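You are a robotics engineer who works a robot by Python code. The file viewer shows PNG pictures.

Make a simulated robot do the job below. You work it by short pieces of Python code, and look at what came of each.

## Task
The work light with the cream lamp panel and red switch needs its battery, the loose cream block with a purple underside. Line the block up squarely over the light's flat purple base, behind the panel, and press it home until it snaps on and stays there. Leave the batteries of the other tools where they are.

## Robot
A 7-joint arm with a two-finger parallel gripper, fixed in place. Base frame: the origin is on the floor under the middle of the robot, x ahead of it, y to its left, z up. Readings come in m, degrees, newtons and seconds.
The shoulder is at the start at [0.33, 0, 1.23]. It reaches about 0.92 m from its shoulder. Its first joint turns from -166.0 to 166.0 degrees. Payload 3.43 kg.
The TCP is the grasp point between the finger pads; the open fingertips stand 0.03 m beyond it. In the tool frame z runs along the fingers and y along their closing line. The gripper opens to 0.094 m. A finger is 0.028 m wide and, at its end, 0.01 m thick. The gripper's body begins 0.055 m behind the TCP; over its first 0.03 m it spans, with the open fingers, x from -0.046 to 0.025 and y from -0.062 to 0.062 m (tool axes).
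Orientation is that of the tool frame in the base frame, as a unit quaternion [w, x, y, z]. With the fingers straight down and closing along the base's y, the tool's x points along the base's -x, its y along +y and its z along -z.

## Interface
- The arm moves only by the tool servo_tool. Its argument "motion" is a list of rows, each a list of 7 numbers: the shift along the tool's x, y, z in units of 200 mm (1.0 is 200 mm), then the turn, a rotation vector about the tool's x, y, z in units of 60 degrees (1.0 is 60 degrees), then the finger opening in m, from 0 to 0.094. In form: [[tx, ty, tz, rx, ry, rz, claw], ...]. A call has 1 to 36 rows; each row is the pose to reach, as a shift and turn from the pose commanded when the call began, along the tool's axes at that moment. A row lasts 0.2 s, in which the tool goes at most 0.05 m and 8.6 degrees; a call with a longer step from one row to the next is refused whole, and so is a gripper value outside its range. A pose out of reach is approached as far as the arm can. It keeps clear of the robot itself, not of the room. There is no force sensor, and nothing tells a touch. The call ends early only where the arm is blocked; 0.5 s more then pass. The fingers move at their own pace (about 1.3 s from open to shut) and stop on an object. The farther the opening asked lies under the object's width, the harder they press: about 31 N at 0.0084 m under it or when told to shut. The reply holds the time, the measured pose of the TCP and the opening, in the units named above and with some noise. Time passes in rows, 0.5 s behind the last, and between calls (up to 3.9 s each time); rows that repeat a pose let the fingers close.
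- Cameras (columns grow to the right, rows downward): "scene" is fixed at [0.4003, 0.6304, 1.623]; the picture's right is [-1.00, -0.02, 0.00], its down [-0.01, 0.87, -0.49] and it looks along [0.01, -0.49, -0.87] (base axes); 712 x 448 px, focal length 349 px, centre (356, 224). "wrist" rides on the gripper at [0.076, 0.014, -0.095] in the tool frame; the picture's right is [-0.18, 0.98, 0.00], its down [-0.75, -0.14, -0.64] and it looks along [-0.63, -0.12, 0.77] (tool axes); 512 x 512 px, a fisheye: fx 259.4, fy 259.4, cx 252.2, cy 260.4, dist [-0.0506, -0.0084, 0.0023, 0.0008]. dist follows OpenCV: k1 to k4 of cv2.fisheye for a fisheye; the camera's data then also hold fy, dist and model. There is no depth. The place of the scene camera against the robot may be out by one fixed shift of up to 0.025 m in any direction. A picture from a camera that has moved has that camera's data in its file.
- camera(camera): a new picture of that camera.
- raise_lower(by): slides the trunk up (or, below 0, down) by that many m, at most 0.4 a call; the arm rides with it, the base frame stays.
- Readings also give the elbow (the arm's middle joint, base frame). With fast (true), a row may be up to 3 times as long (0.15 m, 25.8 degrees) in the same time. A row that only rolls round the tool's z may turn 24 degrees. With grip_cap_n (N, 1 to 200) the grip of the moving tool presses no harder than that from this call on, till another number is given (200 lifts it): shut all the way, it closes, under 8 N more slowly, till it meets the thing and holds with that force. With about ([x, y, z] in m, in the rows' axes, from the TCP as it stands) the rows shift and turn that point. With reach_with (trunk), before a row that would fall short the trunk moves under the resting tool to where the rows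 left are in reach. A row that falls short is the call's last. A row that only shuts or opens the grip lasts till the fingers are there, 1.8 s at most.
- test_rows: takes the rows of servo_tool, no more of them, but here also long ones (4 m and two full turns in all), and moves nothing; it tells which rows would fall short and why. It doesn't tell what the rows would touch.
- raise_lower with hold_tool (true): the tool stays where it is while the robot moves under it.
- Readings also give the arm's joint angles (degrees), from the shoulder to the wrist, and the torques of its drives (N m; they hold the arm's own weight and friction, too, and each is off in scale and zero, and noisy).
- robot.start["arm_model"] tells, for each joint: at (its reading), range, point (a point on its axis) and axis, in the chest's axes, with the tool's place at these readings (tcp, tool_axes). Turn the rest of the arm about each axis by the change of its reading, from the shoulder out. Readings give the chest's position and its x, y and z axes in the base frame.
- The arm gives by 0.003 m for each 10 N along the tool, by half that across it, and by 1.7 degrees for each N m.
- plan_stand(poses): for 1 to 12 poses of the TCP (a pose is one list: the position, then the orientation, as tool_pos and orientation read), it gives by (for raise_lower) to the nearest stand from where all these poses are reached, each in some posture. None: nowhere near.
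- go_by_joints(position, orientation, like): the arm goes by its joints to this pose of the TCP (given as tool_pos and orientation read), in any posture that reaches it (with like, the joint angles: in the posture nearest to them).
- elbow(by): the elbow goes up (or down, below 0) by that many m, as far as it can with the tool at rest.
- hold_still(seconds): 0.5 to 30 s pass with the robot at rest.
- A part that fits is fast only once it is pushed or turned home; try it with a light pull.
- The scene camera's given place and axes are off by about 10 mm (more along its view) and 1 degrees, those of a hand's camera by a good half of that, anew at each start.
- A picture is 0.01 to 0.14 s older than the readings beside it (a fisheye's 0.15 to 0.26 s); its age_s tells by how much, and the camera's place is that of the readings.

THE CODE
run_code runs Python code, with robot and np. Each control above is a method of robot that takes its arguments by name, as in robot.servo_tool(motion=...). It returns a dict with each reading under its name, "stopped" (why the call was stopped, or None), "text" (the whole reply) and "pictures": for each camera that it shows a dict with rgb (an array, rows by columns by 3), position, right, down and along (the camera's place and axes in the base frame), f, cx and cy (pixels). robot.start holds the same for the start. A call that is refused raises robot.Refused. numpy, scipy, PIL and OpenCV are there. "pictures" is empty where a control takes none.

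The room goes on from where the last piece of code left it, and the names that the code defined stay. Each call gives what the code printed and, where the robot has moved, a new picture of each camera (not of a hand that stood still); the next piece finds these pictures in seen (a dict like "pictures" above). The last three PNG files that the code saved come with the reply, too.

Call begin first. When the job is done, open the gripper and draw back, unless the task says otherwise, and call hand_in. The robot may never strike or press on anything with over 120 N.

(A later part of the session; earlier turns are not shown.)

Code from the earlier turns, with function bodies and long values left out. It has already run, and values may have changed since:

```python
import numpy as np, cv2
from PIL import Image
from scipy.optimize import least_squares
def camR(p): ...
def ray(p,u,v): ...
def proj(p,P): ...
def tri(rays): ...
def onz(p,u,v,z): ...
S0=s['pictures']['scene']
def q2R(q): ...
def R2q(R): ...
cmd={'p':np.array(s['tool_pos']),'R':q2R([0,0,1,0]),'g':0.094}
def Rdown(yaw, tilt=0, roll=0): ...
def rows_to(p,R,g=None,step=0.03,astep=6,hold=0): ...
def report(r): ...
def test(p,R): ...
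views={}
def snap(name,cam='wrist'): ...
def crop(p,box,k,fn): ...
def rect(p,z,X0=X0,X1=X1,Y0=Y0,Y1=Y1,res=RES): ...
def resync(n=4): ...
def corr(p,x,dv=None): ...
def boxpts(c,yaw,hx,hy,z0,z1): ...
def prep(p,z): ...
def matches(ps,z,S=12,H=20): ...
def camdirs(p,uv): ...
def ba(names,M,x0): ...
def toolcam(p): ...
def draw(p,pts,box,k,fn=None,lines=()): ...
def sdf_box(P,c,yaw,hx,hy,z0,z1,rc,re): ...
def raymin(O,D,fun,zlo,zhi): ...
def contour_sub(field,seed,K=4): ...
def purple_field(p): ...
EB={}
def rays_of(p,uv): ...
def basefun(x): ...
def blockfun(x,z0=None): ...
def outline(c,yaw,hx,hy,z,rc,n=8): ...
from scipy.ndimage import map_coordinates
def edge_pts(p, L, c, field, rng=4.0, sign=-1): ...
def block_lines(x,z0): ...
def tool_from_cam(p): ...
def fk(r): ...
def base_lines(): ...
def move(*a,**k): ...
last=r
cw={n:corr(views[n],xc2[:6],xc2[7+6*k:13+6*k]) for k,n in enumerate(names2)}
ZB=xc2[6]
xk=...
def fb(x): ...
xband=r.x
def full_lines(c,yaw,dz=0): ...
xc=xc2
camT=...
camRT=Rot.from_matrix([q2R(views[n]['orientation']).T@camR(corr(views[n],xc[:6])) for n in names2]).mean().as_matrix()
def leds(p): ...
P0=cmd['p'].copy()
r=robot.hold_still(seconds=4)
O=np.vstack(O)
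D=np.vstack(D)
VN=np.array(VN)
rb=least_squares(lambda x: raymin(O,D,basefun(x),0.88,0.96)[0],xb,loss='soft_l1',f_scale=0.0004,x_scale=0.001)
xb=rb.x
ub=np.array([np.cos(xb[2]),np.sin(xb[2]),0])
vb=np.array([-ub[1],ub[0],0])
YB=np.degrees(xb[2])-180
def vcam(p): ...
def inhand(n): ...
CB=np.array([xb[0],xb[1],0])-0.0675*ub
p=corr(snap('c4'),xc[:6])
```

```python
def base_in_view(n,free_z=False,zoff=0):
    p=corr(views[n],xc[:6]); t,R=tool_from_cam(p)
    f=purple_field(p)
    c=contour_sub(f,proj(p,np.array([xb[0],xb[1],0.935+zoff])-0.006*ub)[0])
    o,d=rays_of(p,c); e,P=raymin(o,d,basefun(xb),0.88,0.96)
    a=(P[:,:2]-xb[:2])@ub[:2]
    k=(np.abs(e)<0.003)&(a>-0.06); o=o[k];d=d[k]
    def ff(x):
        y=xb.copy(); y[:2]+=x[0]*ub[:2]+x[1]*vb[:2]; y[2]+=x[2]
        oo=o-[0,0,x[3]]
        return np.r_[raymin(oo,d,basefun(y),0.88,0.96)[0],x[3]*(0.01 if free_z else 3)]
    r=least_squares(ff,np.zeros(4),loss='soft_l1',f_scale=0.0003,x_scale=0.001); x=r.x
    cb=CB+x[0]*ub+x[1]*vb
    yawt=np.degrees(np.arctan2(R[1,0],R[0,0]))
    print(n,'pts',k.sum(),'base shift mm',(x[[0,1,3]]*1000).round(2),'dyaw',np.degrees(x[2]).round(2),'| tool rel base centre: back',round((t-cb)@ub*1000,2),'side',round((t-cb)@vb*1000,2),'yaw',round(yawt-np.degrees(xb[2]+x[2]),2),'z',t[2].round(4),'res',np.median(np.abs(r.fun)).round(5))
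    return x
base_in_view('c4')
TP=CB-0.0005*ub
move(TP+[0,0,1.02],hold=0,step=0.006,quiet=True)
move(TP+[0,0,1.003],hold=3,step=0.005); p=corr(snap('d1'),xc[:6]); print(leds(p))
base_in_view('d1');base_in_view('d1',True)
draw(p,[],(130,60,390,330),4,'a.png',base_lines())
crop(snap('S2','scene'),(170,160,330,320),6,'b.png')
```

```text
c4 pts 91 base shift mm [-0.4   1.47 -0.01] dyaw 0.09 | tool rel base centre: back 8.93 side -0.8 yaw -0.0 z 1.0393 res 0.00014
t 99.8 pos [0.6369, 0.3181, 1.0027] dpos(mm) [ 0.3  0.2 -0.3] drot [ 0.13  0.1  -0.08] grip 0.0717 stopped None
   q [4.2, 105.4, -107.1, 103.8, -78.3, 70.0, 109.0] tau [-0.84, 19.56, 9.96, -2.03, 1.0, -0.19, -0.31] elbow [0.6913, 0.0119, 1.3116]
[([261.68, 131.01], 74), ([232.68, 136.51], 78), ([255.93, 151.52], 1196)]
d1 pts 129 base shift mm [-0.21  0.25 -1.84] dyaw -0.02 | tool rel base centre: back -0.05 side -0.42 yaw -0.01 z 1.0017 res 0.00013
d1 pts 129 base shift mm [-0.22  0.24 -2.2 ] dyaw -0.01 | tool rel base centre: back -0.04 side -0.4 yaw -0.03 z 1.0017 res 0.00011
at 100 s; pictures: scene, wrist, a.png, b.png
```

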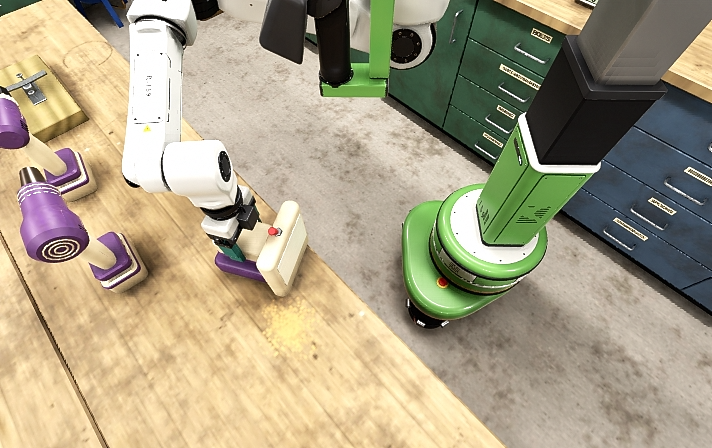

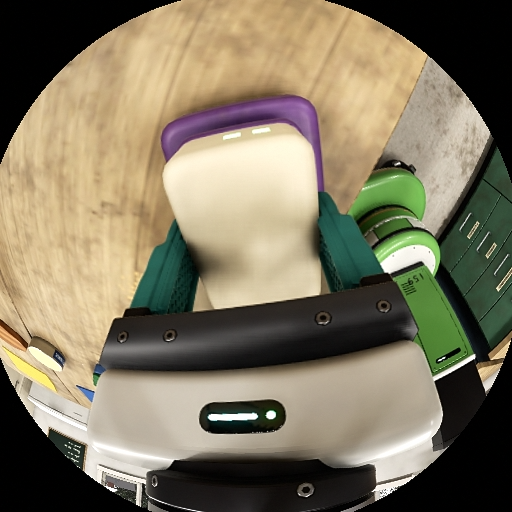

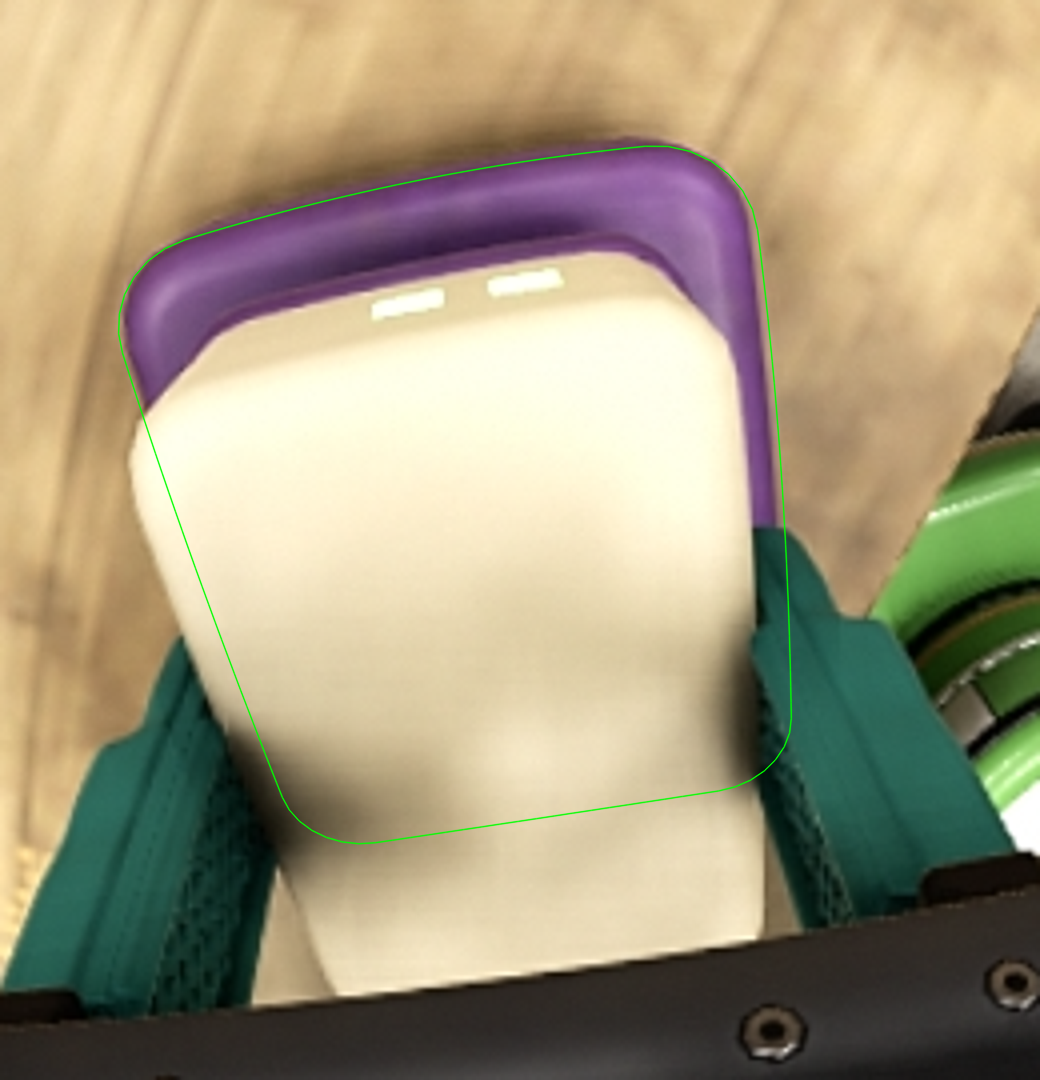

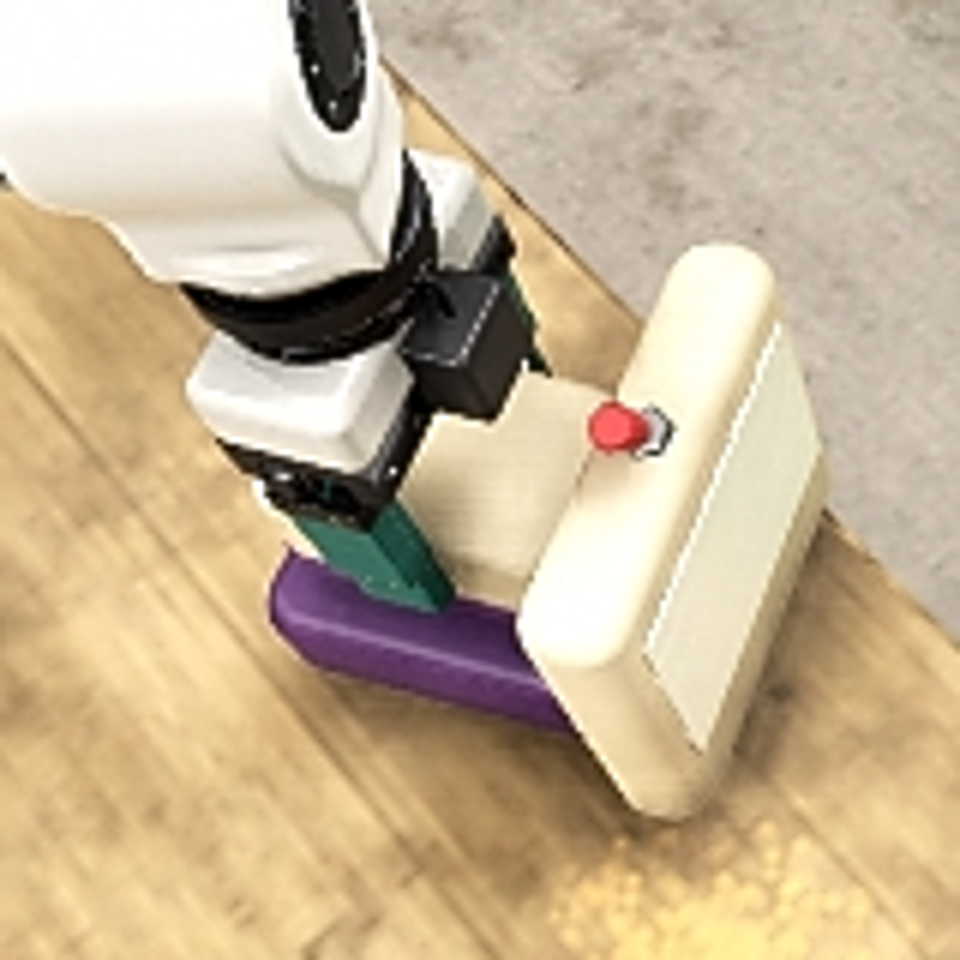

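```python
def Jz(r):
    pts,axs=fk(r); return np.array([np.cross(axs[i],pts[7]-pts[i])[2] for i in range(7)])
tau0=np.array(last['joint torques']); print(Jz(last))
log=[]
def stepz(z,name,xy=None,hold=1):
    xy=TP if xy is None else xy
    r=move([xy[0],xy[1],z],hold=hold,step=0.002,quiet=True,tol=0.03)
    p=snap(name); t,R=tool_from_cam(corr(p,xc[:6])); J=Jz(r); dt=np.array(r['joint torques'])-tau0
    F=-(J@dt)/(J@J)
    pts,_=fk(r)
    print('cmd %.4f read %.4f cam %.4f fk %.4f F~%.1f'%(z,r['tool_pos'][2],t[2],pts[7][2],F),'tau',r['joint torques'][1:4],'grip',r['grip_width'],'xy',((np.array(r['tool_pos'])-cmd['p'])[:2]*1000).round(1),[a for a,b in leds(p) if a[1]<142])
    try: base_in_view(name,True)
    except Exception as e: print(e)
    return F
for i,z in enumerate([1.000,0.998,0.996,0.994,0.992,0.990,0.988]):
    F=stepz(z,'p%d'%i)
    if F>25: break
```

```text
[-0.      0.2816  0.3276 -0.0538  0.061  -0.0007  0.    ]
cmd 1.0000 read 0.9981 cam 0.9994 fk 0.9991 F~0.5 tau [19.33, 9.77, -2.46] grip 0.0717 xy [-0.8 -0.6] [[261.16, 131.12], [232.17, 136.65]]
p0 pts 131 base shift mm [-0.67  0.43 -0.88] dyaw 0.06 | tool rel base centre: back 0.09 side -1.38 yaw -0.07 z 0.9994 res 0.00011
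cmd 0.9980 read 0.9972 cam 0.9977 fk 0.9975 F~1.9 tau [18.96, 9.24, -2.89] grip 0.0717 xy [ 1.5 -1.1] [[261.26, 131.13], [232.25, 136.7]]
p1 pts 132 base shift mm [-0.02  1.31 -1.83] dyaw 0.06 | tool rel base centre: back 0.6 side -0.95 yaw -0.07 z 0.9977 res 9e-05
cmd 0.9960 read 0.9955 cam 0.9947 fk 0.9957 F~-0.1 tau [19.08, 10.44, -2.14] grip 0.0717 xy [-0.2 -0.7] [[261.43, 131.0], [232.36, 136.61]]
p2 pts 134 base shift mm [ 0.12 -0.26 -2.03] dyaw -0.02 | tool rel base centre: back 0.09 side -1.04 yaw -0.05 z 0.9947 res 0.00011
cmd 0.9940 read 0.9933 cam 0.9947 fk 0.9934 F~1.4 tau [19.06, 9.66, -1.57] grip 0.0717 xy [ 0.4 -0.3] [[261.84, 131.16], [232.04, 136.61]]
p3 pts 134 base shift mm [-1.54  0.45 -0.19] dyaw -0.01 | tool rel base centre: back 0.84 side -0.75 yaw -0.02 z 0.9947 res 0.0001
cmd 0.9920 read 0.9931 cam 0.9923 fk 0.9936 F~4.9 tau [18.26, 8.33, -2.09] grip 0.0717 xy [-2.9 -0.3] [[261.42, 131.01], [232.41, 136.61]]
p4 pts 135 base shift mm [-1.34  0.45 -2.13] dyaw 0.03 | tool rel base centre: back -0.71 side -0.61 yaw -0.08 z 0.9923 res 9e-05
cmd 0.9900 read 0.9932 cam 0.9924 fk 0.9936 F~9.1 tau [16.33, 7.61, -1.69] grip 0.0717 xy [-2.6 -0.7] [[261.19, 131.17], [232.35, 136.72]]
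p5 pts 137 base shift mm [ 0.45 -0.32 -2.26] dyaw 0.06 | tool rel base centre: back -2.15 side -0.17 yaw -0.09 z 0.9924 res 0.00011
cmd 0.9880 read 0.9932 cam 0.9945 fk 0.9939 F~14.9 tau [15.37, 4.9, -2.44] grip 0.0717 xy [-2.5 -0.8] [[261.19, 131.17], [232.23, 136.73]]
p6 pts 137 base shift mm [ 0.62  0.05 -0.21] dyaw -0.04 | tool rel base centre: back -2.33 side 0.13 yaw -0.09 z 0.9945 res 0.00011
at 105 s; pictures: scene, wrist
```

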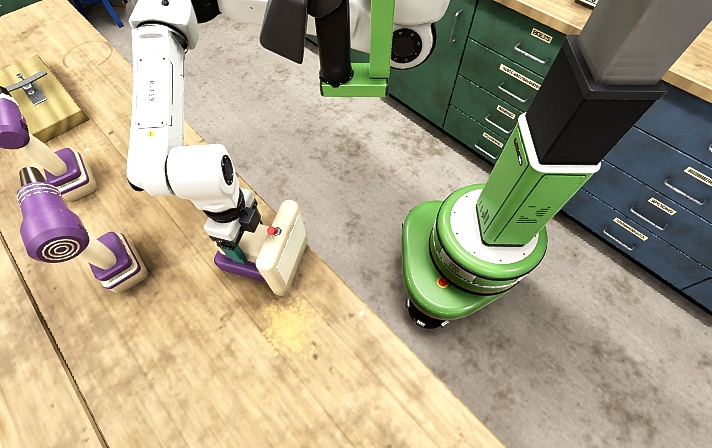

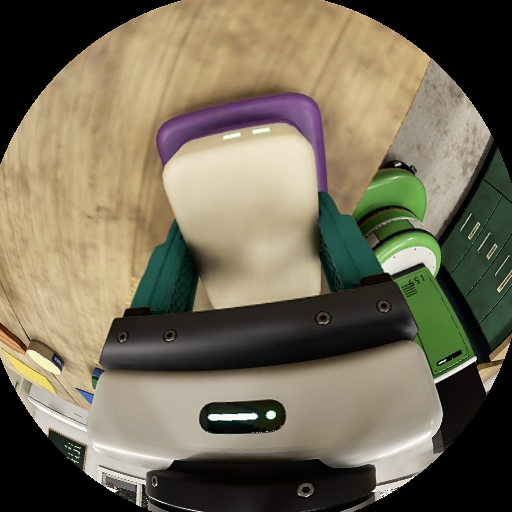

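```python
S3=snap('S3','scene')
Image.fromarray(np.hstack([np.array(Image.fromarray(x['rgb']).crop((200,190,320,305)).resize((720,690),Image.BICUBIC)) for x in (views['S2'],S3)])).save('a.png')
TP2=TP-0.002*ub
for i,z in enumerate([0.986,0.984,0.982,0.980]):
    F=stepz(z,'q%d'%i,TP2)
    if F>50: break
S4=snap('S4','scene'); crop(S4,(170,160,330,320),6,'b.png')
```

```text
cmd 0.9860 read 0.9932 cam 0.9944 fk 0.9934 F~20.0 tau [12.15, 4.9, -0.53] grip 0.0717 xy [-0.6 -1.3] [[261.1, 131.16], [232.21, 136.7]]
q0 pts 137 base shift mm [ 0.56  0.01 -0.21] dyaw -0.05 | tool rel base centre: back -2.33 side 0.14 yaw -0.08 z 0.9944 res 0.00011
cmd 0.9840 read 0.9932 cam 0.9945 fk 0.9933 F~25.6 tau [9.82, 3.89, 1.3] grip 0.0717 xy [-0.6 -1.2] [[261.48, 130.92], [232.53, 136.57]]
q1 pts 137 base shift mm [ 0.53  0.09 -0.15] dyaw -0.03 | tool rel base centre: back -2.37 side 0.11 yaw -0.09 z 0.9945 res 9e-05
cmd 0.9820 read 0.9932 cam 0.9944 fk 0.9935 F~28.6 tau [9.58, 2.3, 0.34] grip 0.0717 xy [-0.6 -1.2] [[261.5, 131.0], [232.22, 136.68]]
q2 pts 137 base shift mm [ 0.51  0.19 -0.19] dyaw -0.0 | tool rel base centre: back -2.34 side 0.1 yaw -0.11 z 0.9944 res 0.00011
cmd 0.9800 read 0.9932 cam 0.9944 fk 0.9935 F~28.5 tau [9.46, 2.33, -0.27] grip 0.0717 xy [-0.6 -1.2] [[261.49, 130.97], [232.55, 136.59]]
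q3 pts 137 base shift mm [ 0.57  0.13 -0.18] dyaw -0.01 | tool rel base centre: back -2.36 side 0.12 yaw -0.1 z 0.9944 res 0.0001
at 108 s; pictures: scene, wrist, a.png, b.png
```

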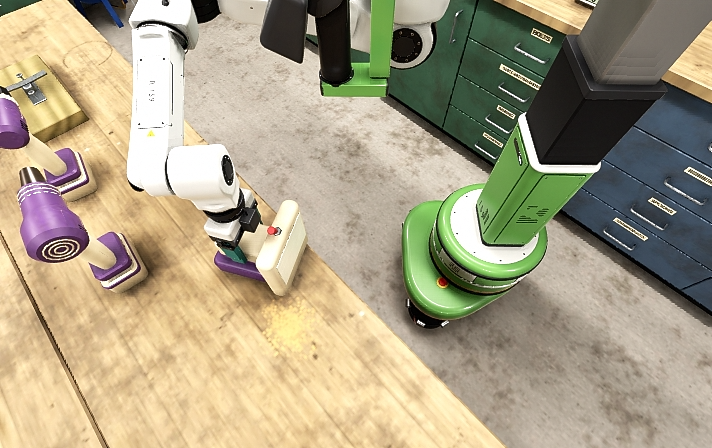

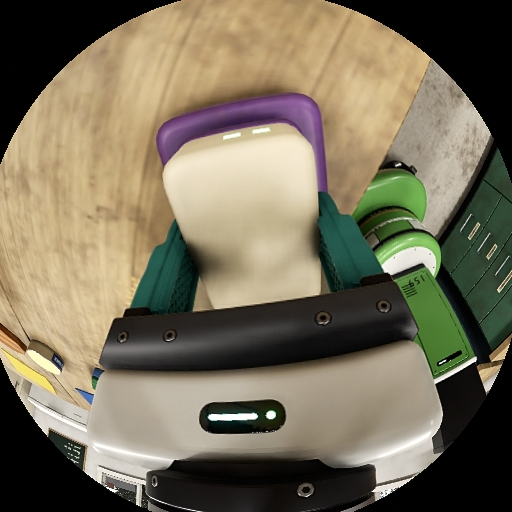

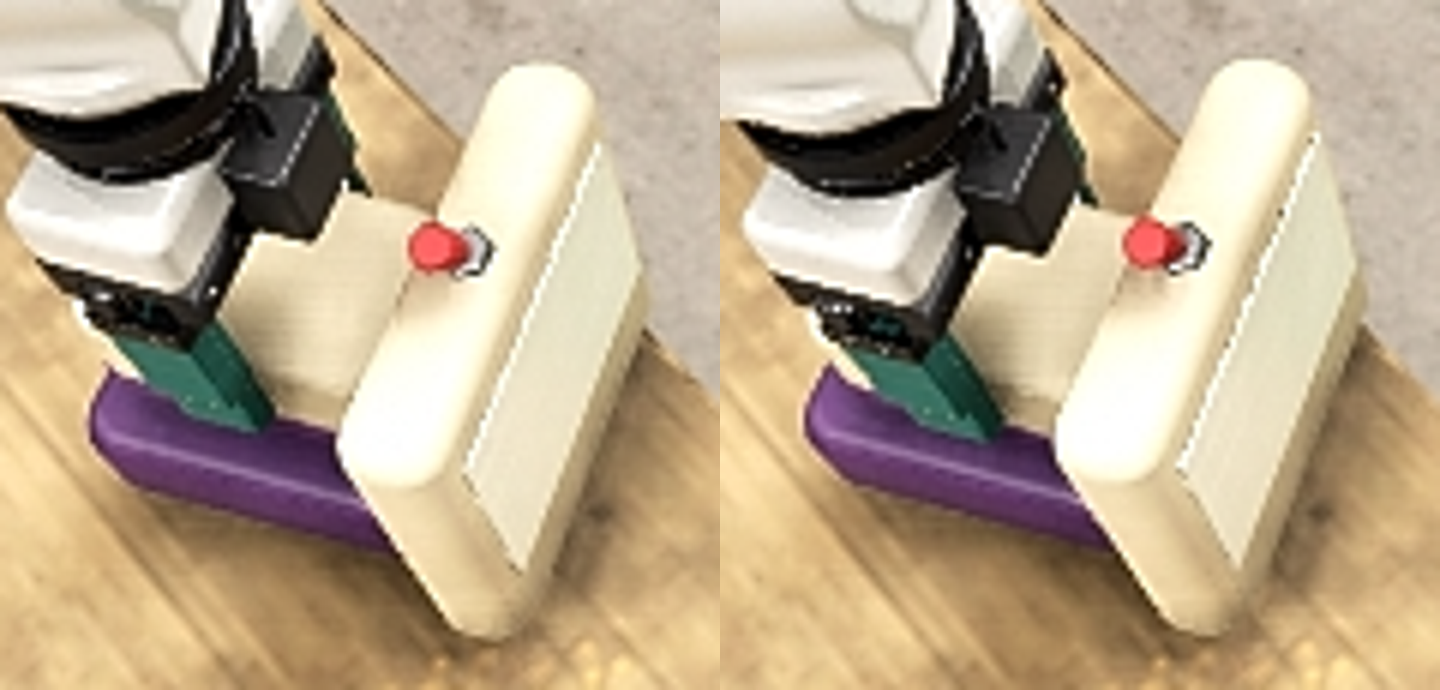

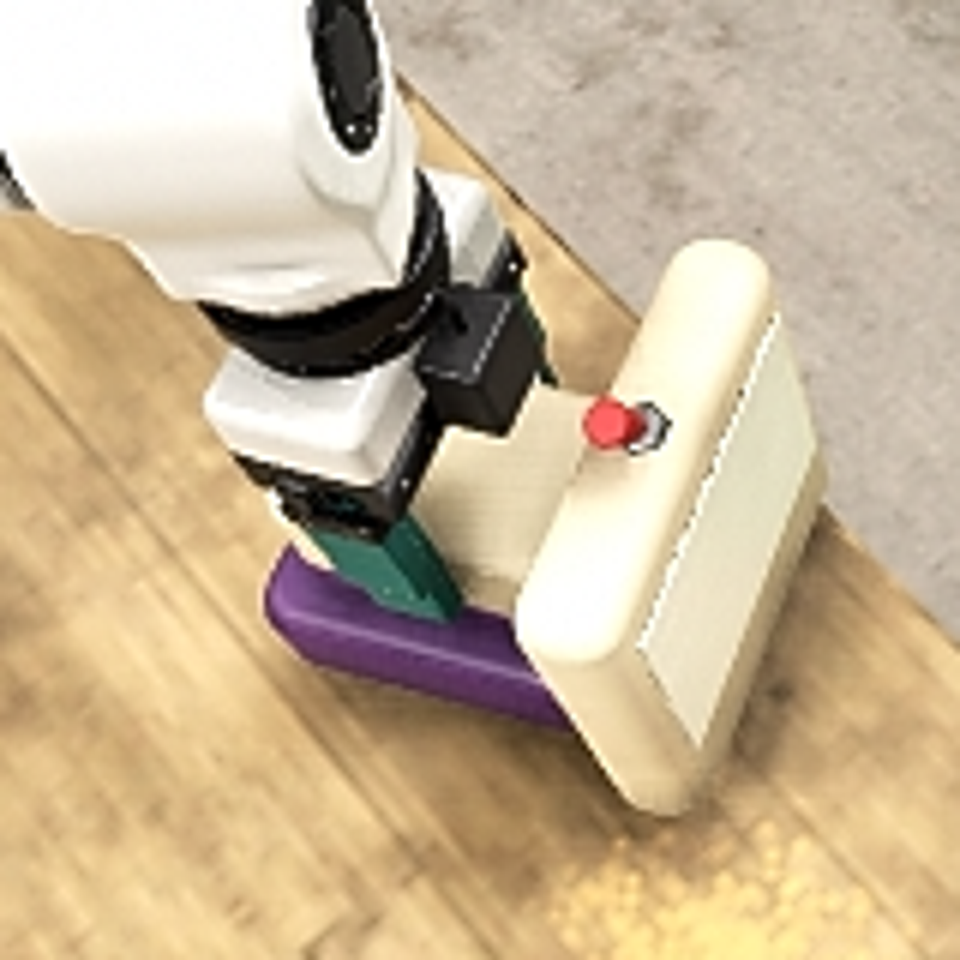

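```python
TP2=TP-0.0025*ub
for i,z in enumerate([0.988,0.994,0.997,1.000,1.003]):
    F=stepz(z,'u%d'%i,TP2)
S5=snap('S5','scene')
Image.fromarray(np.hstack([np.array(Image.fromarray(x['rgb']).crop((200,190,320,305)).resize((720,690),Image.BICUBIC)) for x in (S4,S5)])).save('a.png')
Image.fromarray(np.hstack([np.array(Image.fromarray(views[n]['rgb']).crop((140,70,380,290)).resize((720,660),Image.BICUBIC)) for n in ('q3','u4')])).save('b.png')
```

```text
cmd 0.9880 read 0.9932 cam 0.9941 fk 0.9932 F~14.1 tau [14.58, 6.24, -0.1] grip 0.0717 xy [-0.4 -1. ] [[261.16, 131.12], [232.25, 136.7]]
u0 pts 136 base shift mm [ 0.22  0.02 -0.59] dyaw 0.04 | tool rel base centre: back -2.35 side 0.06 yaw -0.1 z 0.9941 res 0.00011
cmd 0.9940 read 0.9921 cam 0.9933 fk 0.9940 F~0.3 tau [19.34, 10.04, -1.31] grip 0.0717 xy [1.1 0.6] [[261.56, 131.11], [231.79, 136.77]]
u1 pts 136 base shift mm [-0.18 -1.08 -1.29] dyaw -0.01 | tool rel base centre: back -2.32 side 0.07 yaw -0.12 z 0.9933 res 0.0001
cmd 0.9970 read 0.9944 cam 0.9948 fk 0.9960 F~-4.6 tau [21.07, 11.27, -2.11] grip 0.0717 xy [-0.8 -1.1] [[261.56, 131.11], [232.3, 136.57]]
u2 pts 136 base shift mm [ 0.5  -0.63  0.49] dyaw 0.12 | tool rel base centre: back -3.13 side -0.0 yaw -0.14 z 0.9948 res 9e-05
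cmd 1.0000 read 0.9973 cam 0.9982 fk 0.9988 F~-3.5 tau [20.28, 11.34, -1.8] grip 0.0717 xy [ 0.7 -0.9] [[261.28, 131.15], [231.94, 136.68]]
u3 pts 136 base shift mm [ 0.91 -0.5   3.77] dyaw 0.13 | tool rel base centre: back -3.07 side -0.05 yaw -0.18 z 0.9982 res 9e-05
cmd 1.0030 read 1.0016 cam 1.0015 fk 1.0016 F~-6.8 tau [21.57, 12.11, -2.11] grip 0.0717 xy [-0.7 -0.7] [[261.6, 131.01], [232.31, 136.64]]
u4 pts 137 base shift mm [ 0.72 -0.35  7.07] dyaw 0.08 | tool rel base centre: back -3.08 side 0.1 yaw -0.17 z 1.0015 res 9e-05
at 112 s; pictures: scene, wrist, a.png, b.png
```

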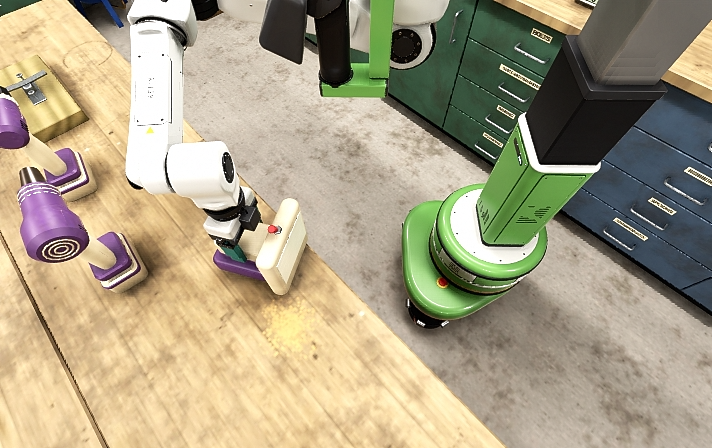

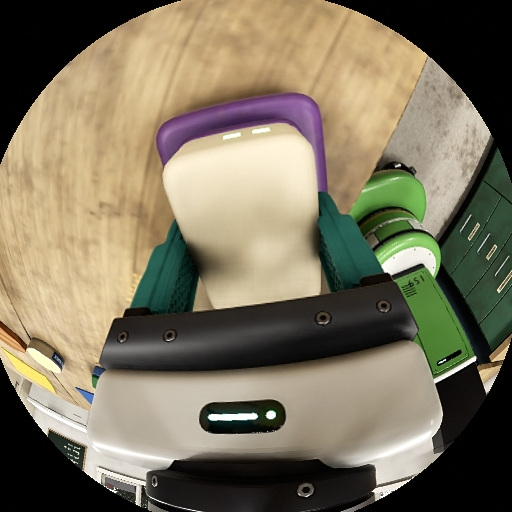

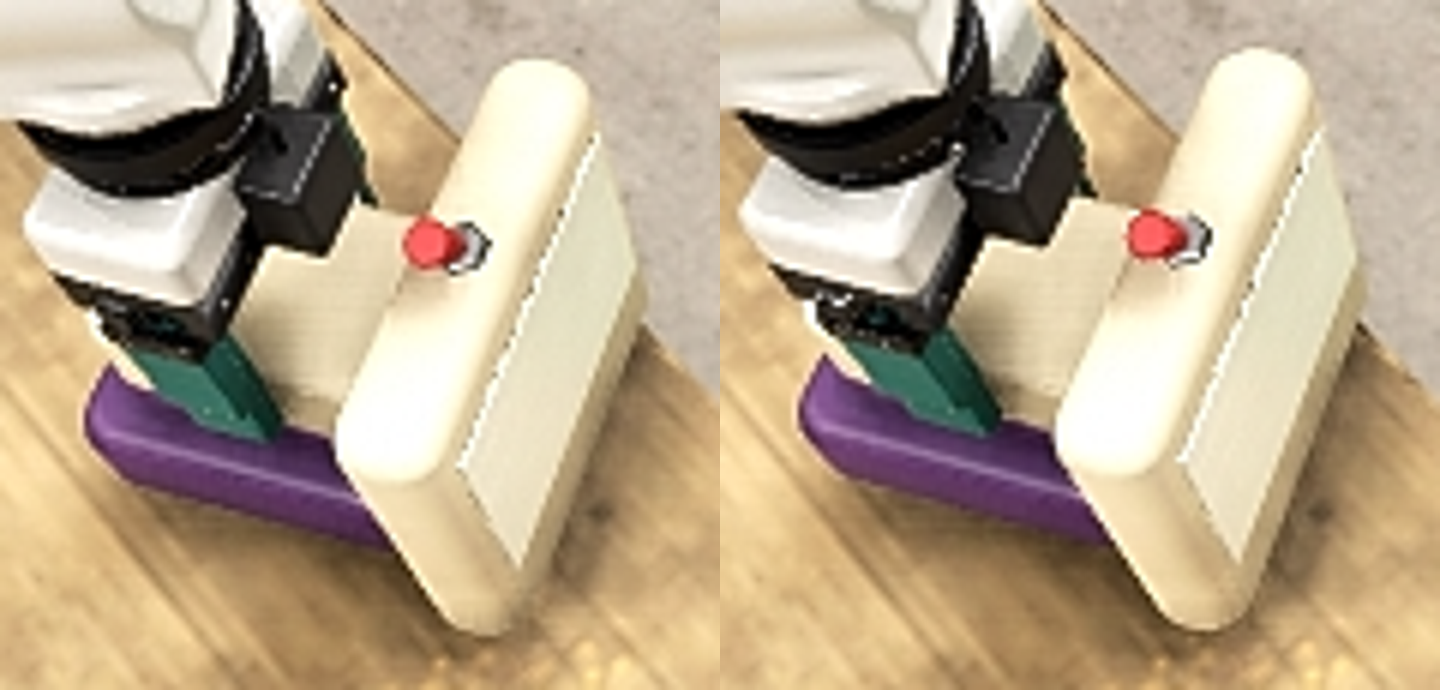

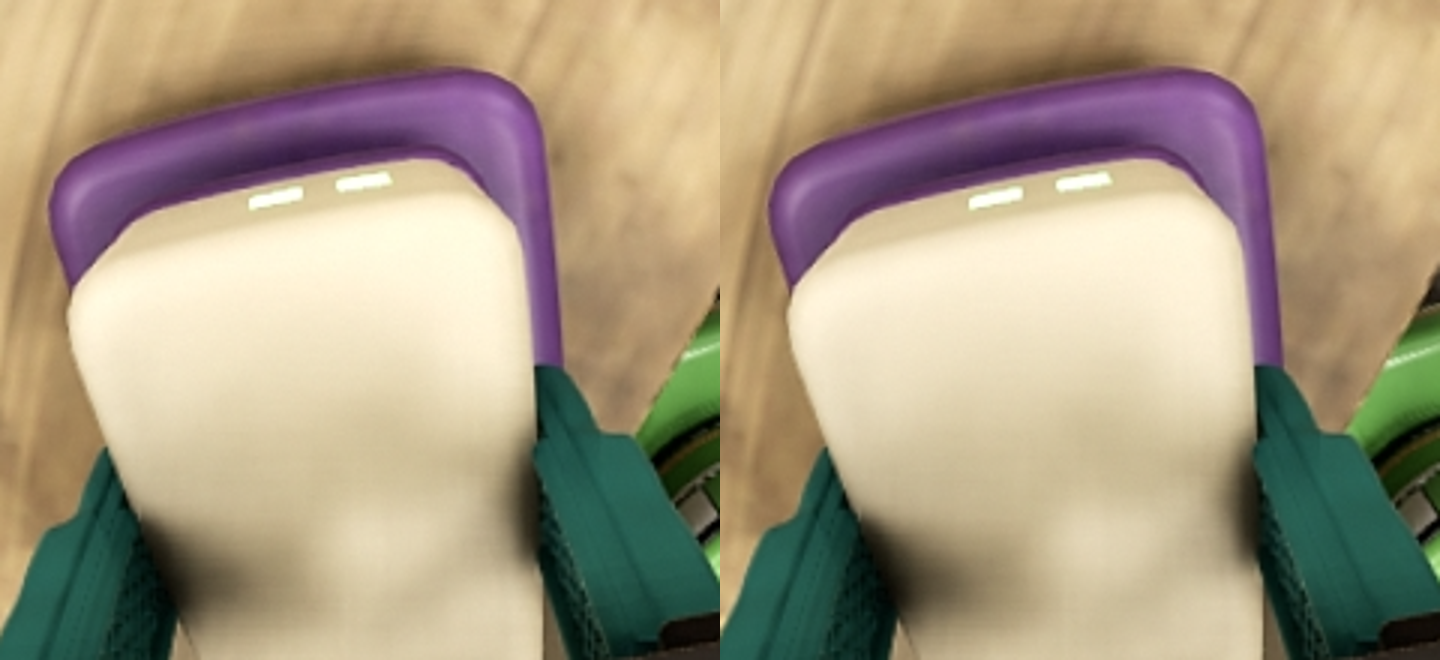

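```python
for i,z in enumerate([0.998,0.994,0.990,0.992]):
    F=stepz(z,'w%d'%i,TP2)
HOLD=None
move(g=0.094,hold=4)
print(leds(snap('o1')))
move(TP2+[0,0,1.03],step=0.008,hold=0)
move(TP2+0.03*ub+[0,0,1.10],step=0.015,hold=3); p=snap('f1'); crop(p,(120,60,400,330),4,'a.png')
```

```text
cmd 0.9980 read 0.9931 cam 0.9945 fk 0.9950 F~-5.5 tau [20.69, 12.17, -1.81] grip 0.0717 xy [0.5 0.5] [[261.14, 131.17], [232.2, 136.65]]
w0 pts 136 base shift mm [-0.15  1.03 -0.1 ] dyaw 0.16 | tool rel base centre: back -2.84 side -0.06 yaw -0.13 z 0.9945 res 0.0001
cmd 0.9940 read 0.9928 cam 0.9934 fk 0.9940 F~-0.6 tau [19.3, 10.51, -2.28] grip 0.0717 xy [-0.7 -1.1] [[261.6, 131.01], [232.2, 136.65]]
w1 pts 136 base shift mm [ 0.23 -0.09 -1.24] dyaw 0.1 | tool rel base centre: back -2.42 side 0.08 yaw -0.11 z 0.9934 res 0.0001
cmd 0.9900 read 0.9928 cam 0.9934 fk 0.9942 F~10.8 tau [15.51, 7.2, -2.05] grip 0.0717 xy [-0.7 -1. ] [[261.59, 130.99], [232.2, 136.65]]
w2 pts 137 base shift mm [ 0.15  0.15 -1.21] dyaw 0.16 | tool rel base centre: back -2.43 side 0.02 yaw -0.09 z 0.9934 res 0.00011
cmd 0.9920 read 0.9928 cam 0.9934 fk 0.9939 F~4.4 tau [19.02, 7.82, -2.66] grip 0.0717 xy [-0.6 -0.9] [[261.59, 130.99], [232.07, 136.66]]
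w3 pts 136 base shift mm [ 0.27  0.18 -1.19] dyaw 0.17 | tool rel base centre: back -2.44 side 0.02 yaw -0.11 z 0.9934 res 0.00011
t 117.7 pos [0.6339, 0.3175, 0.9926] dpos(mm) [-0.3 -1.   0.6] drot [-0.1   0.13 -0.08] grip 0.094 stopped None
   q [3.7, 104.6, -108.1, 103.9, -79.3, 69.3, 109.6] tau [-0.9, 18.8, 9.13, -2.1, 0.76, -0.37, -0.25] elbow [0.6935, 0.013, 1.3071]
[([261.28, 130.83], 75), ([232.12, 136.32], 78)]
t 119.1 pos [0.635, 0.3187, 1.0308] dpos(mm) [0.8 0.2 0.8] drot [ 0.    0.   -0.08] grip 0.094 stopped None
   q [5.0, 107.8, -104.7, 104.1, -75.6, 71.9, 108.2] tau [-1.43, 17.59, 8.62, -2.67, 0.82, -0.11, -0.26] elbow [0.689, 0.0037, 1.3288]
t 120.9 pos [0.6637, 0.3101, 1.1007] dpos(mm) [ 0.4 -1.2  0.7] drot [-0.1   0.13 -0.08] grip 0.094 stopped None
   q [8.8, 110.1, -96.4, 99.6, -70.9, 80.7, 101.8] tau [-1.09, 17.38, 8.49, -2.87, 0.7, -0.27, -0.22] elbow [0.6801, -0.0157, 1.3454]
at 121 s; pictures: scene, wrist, a.png
```

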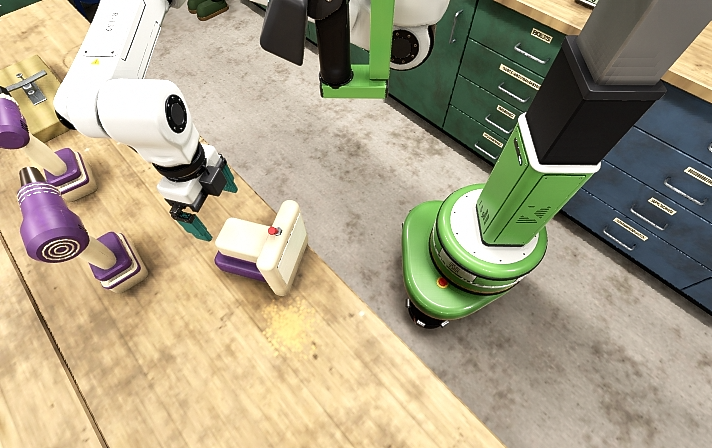

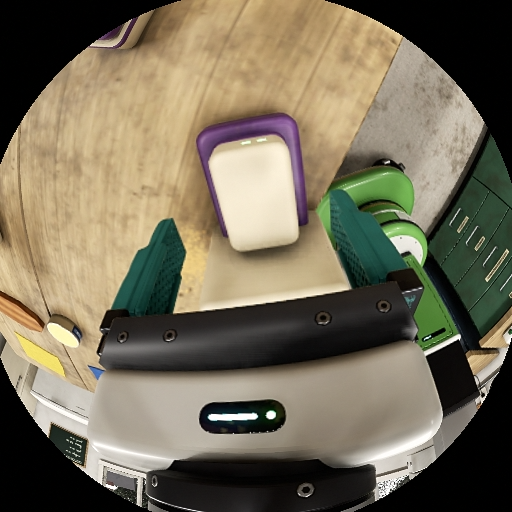

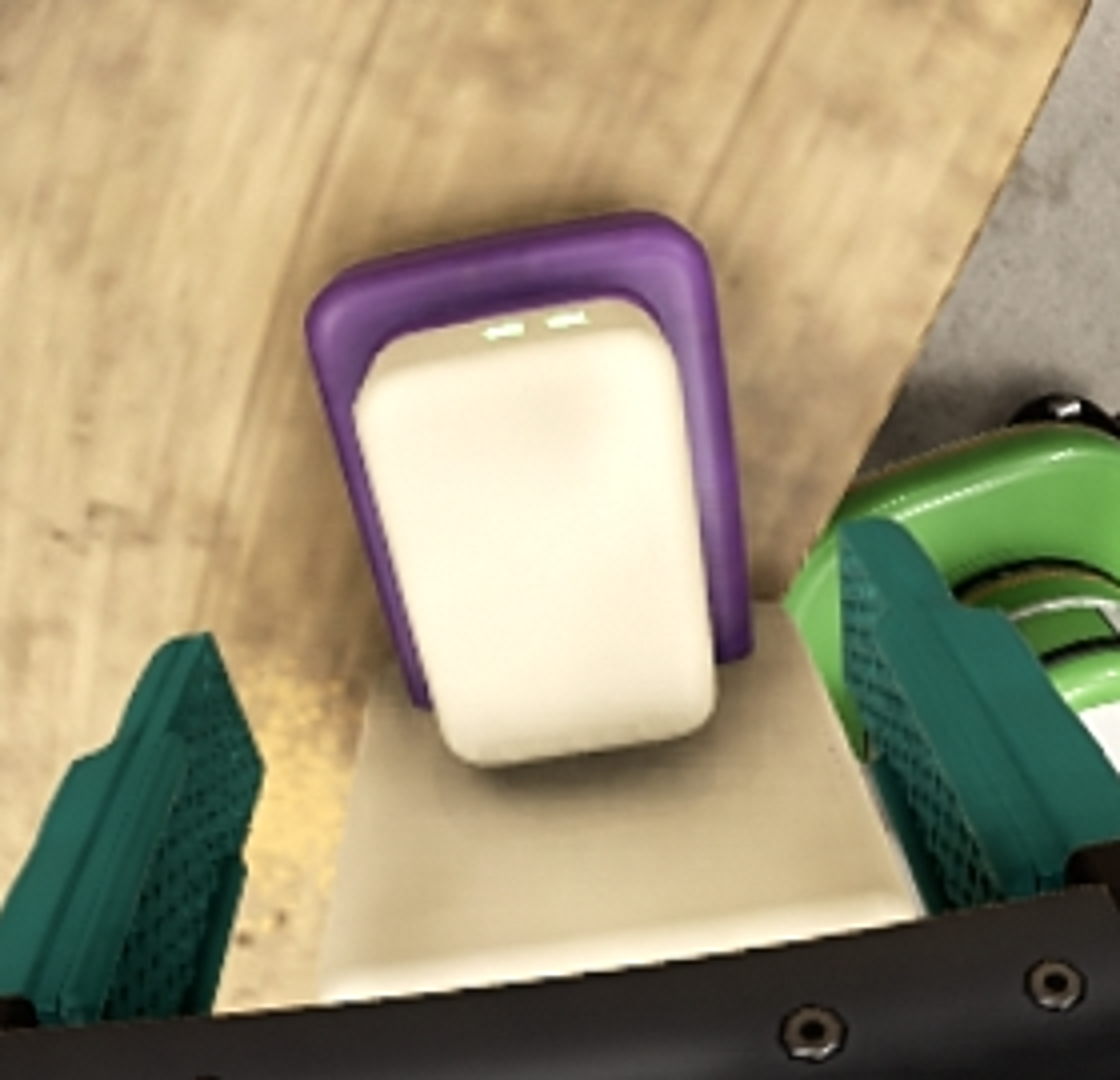

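```python
move([0.66,0.30,1.19],hold=0,quiet=True)
move([0.647,0.10,1.19],Rdown(-100),hold=2)
robot.hold_still(seconds=2)
S6=snap('S6','scene')
Image.fromarray(np.hstack([np.array(Image.fromarray(x['rgb']).crop((0,40,360,400)).resize((720,720),Image.BICUBIC)) for x in (S0,S6)])).save('a.png')
crop(S6,(200,190,320,305),8,'b.png')
```

```text
t 125.9 pos [0.6475, 0.0998, 1.1886] dpos(mm) [ 0.5 -0.2 -1.4] drot [ 0.15 -0.18  0.02] grip 0.094 stopped None
   q [44.0, 104.4, -70.6, 118.1, -68.1, 99.5, -1.7] tau [-1.75, 14.87, 7.46, -3.85, 0.85, -0.19, -0.23] elbow [0.6097, -0.2223, 1.3276]
at 128 s; pictures: scene, wrist, a.png, b.png
```

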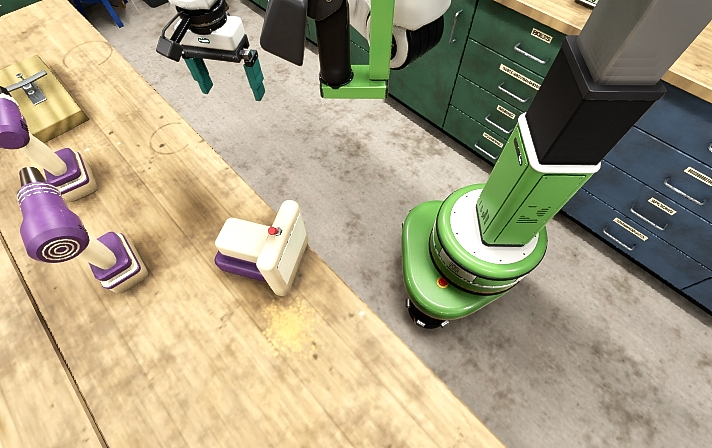

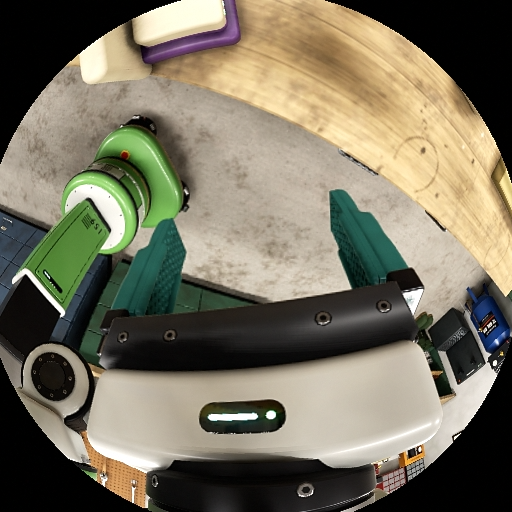

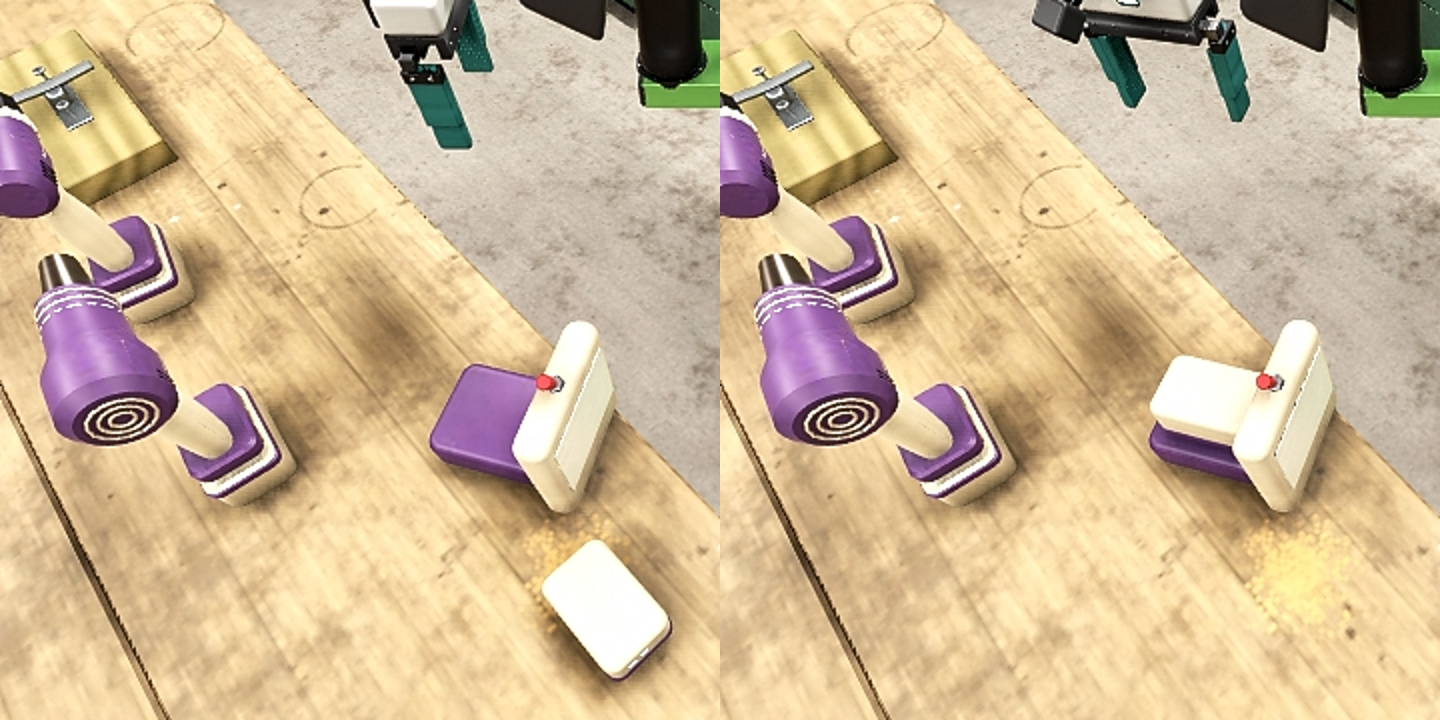

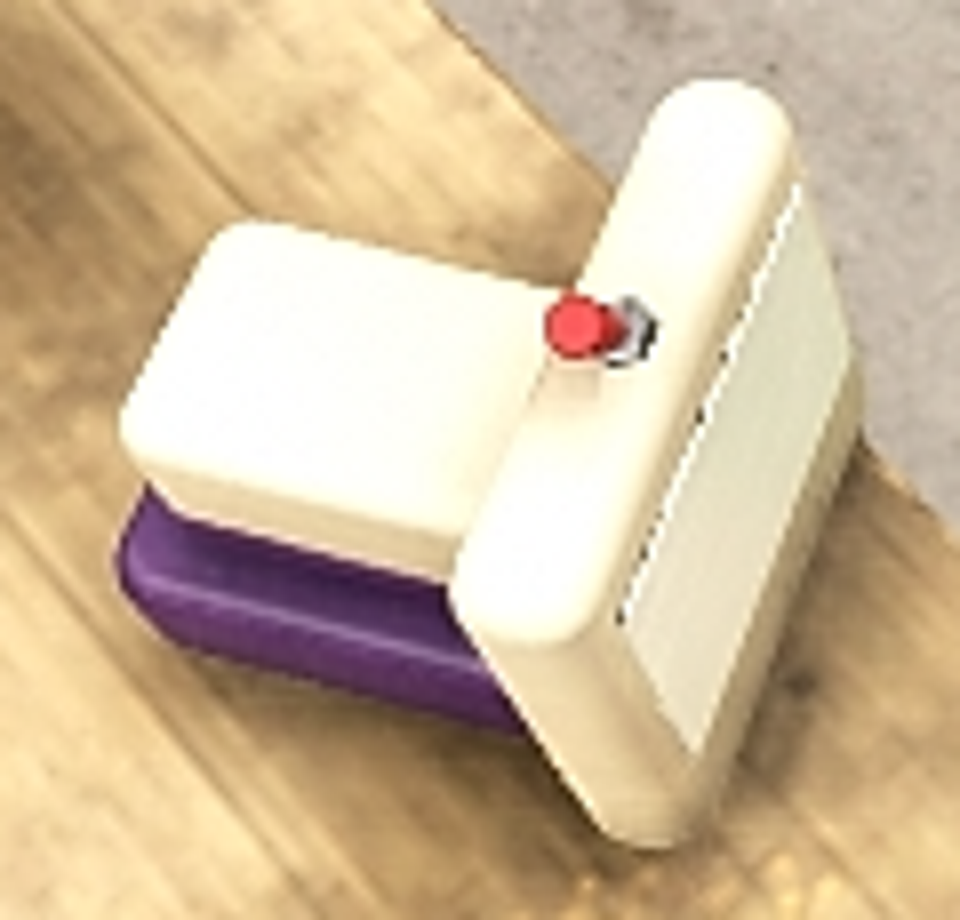

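Request:
hand_in()

```text
Handed in.
```

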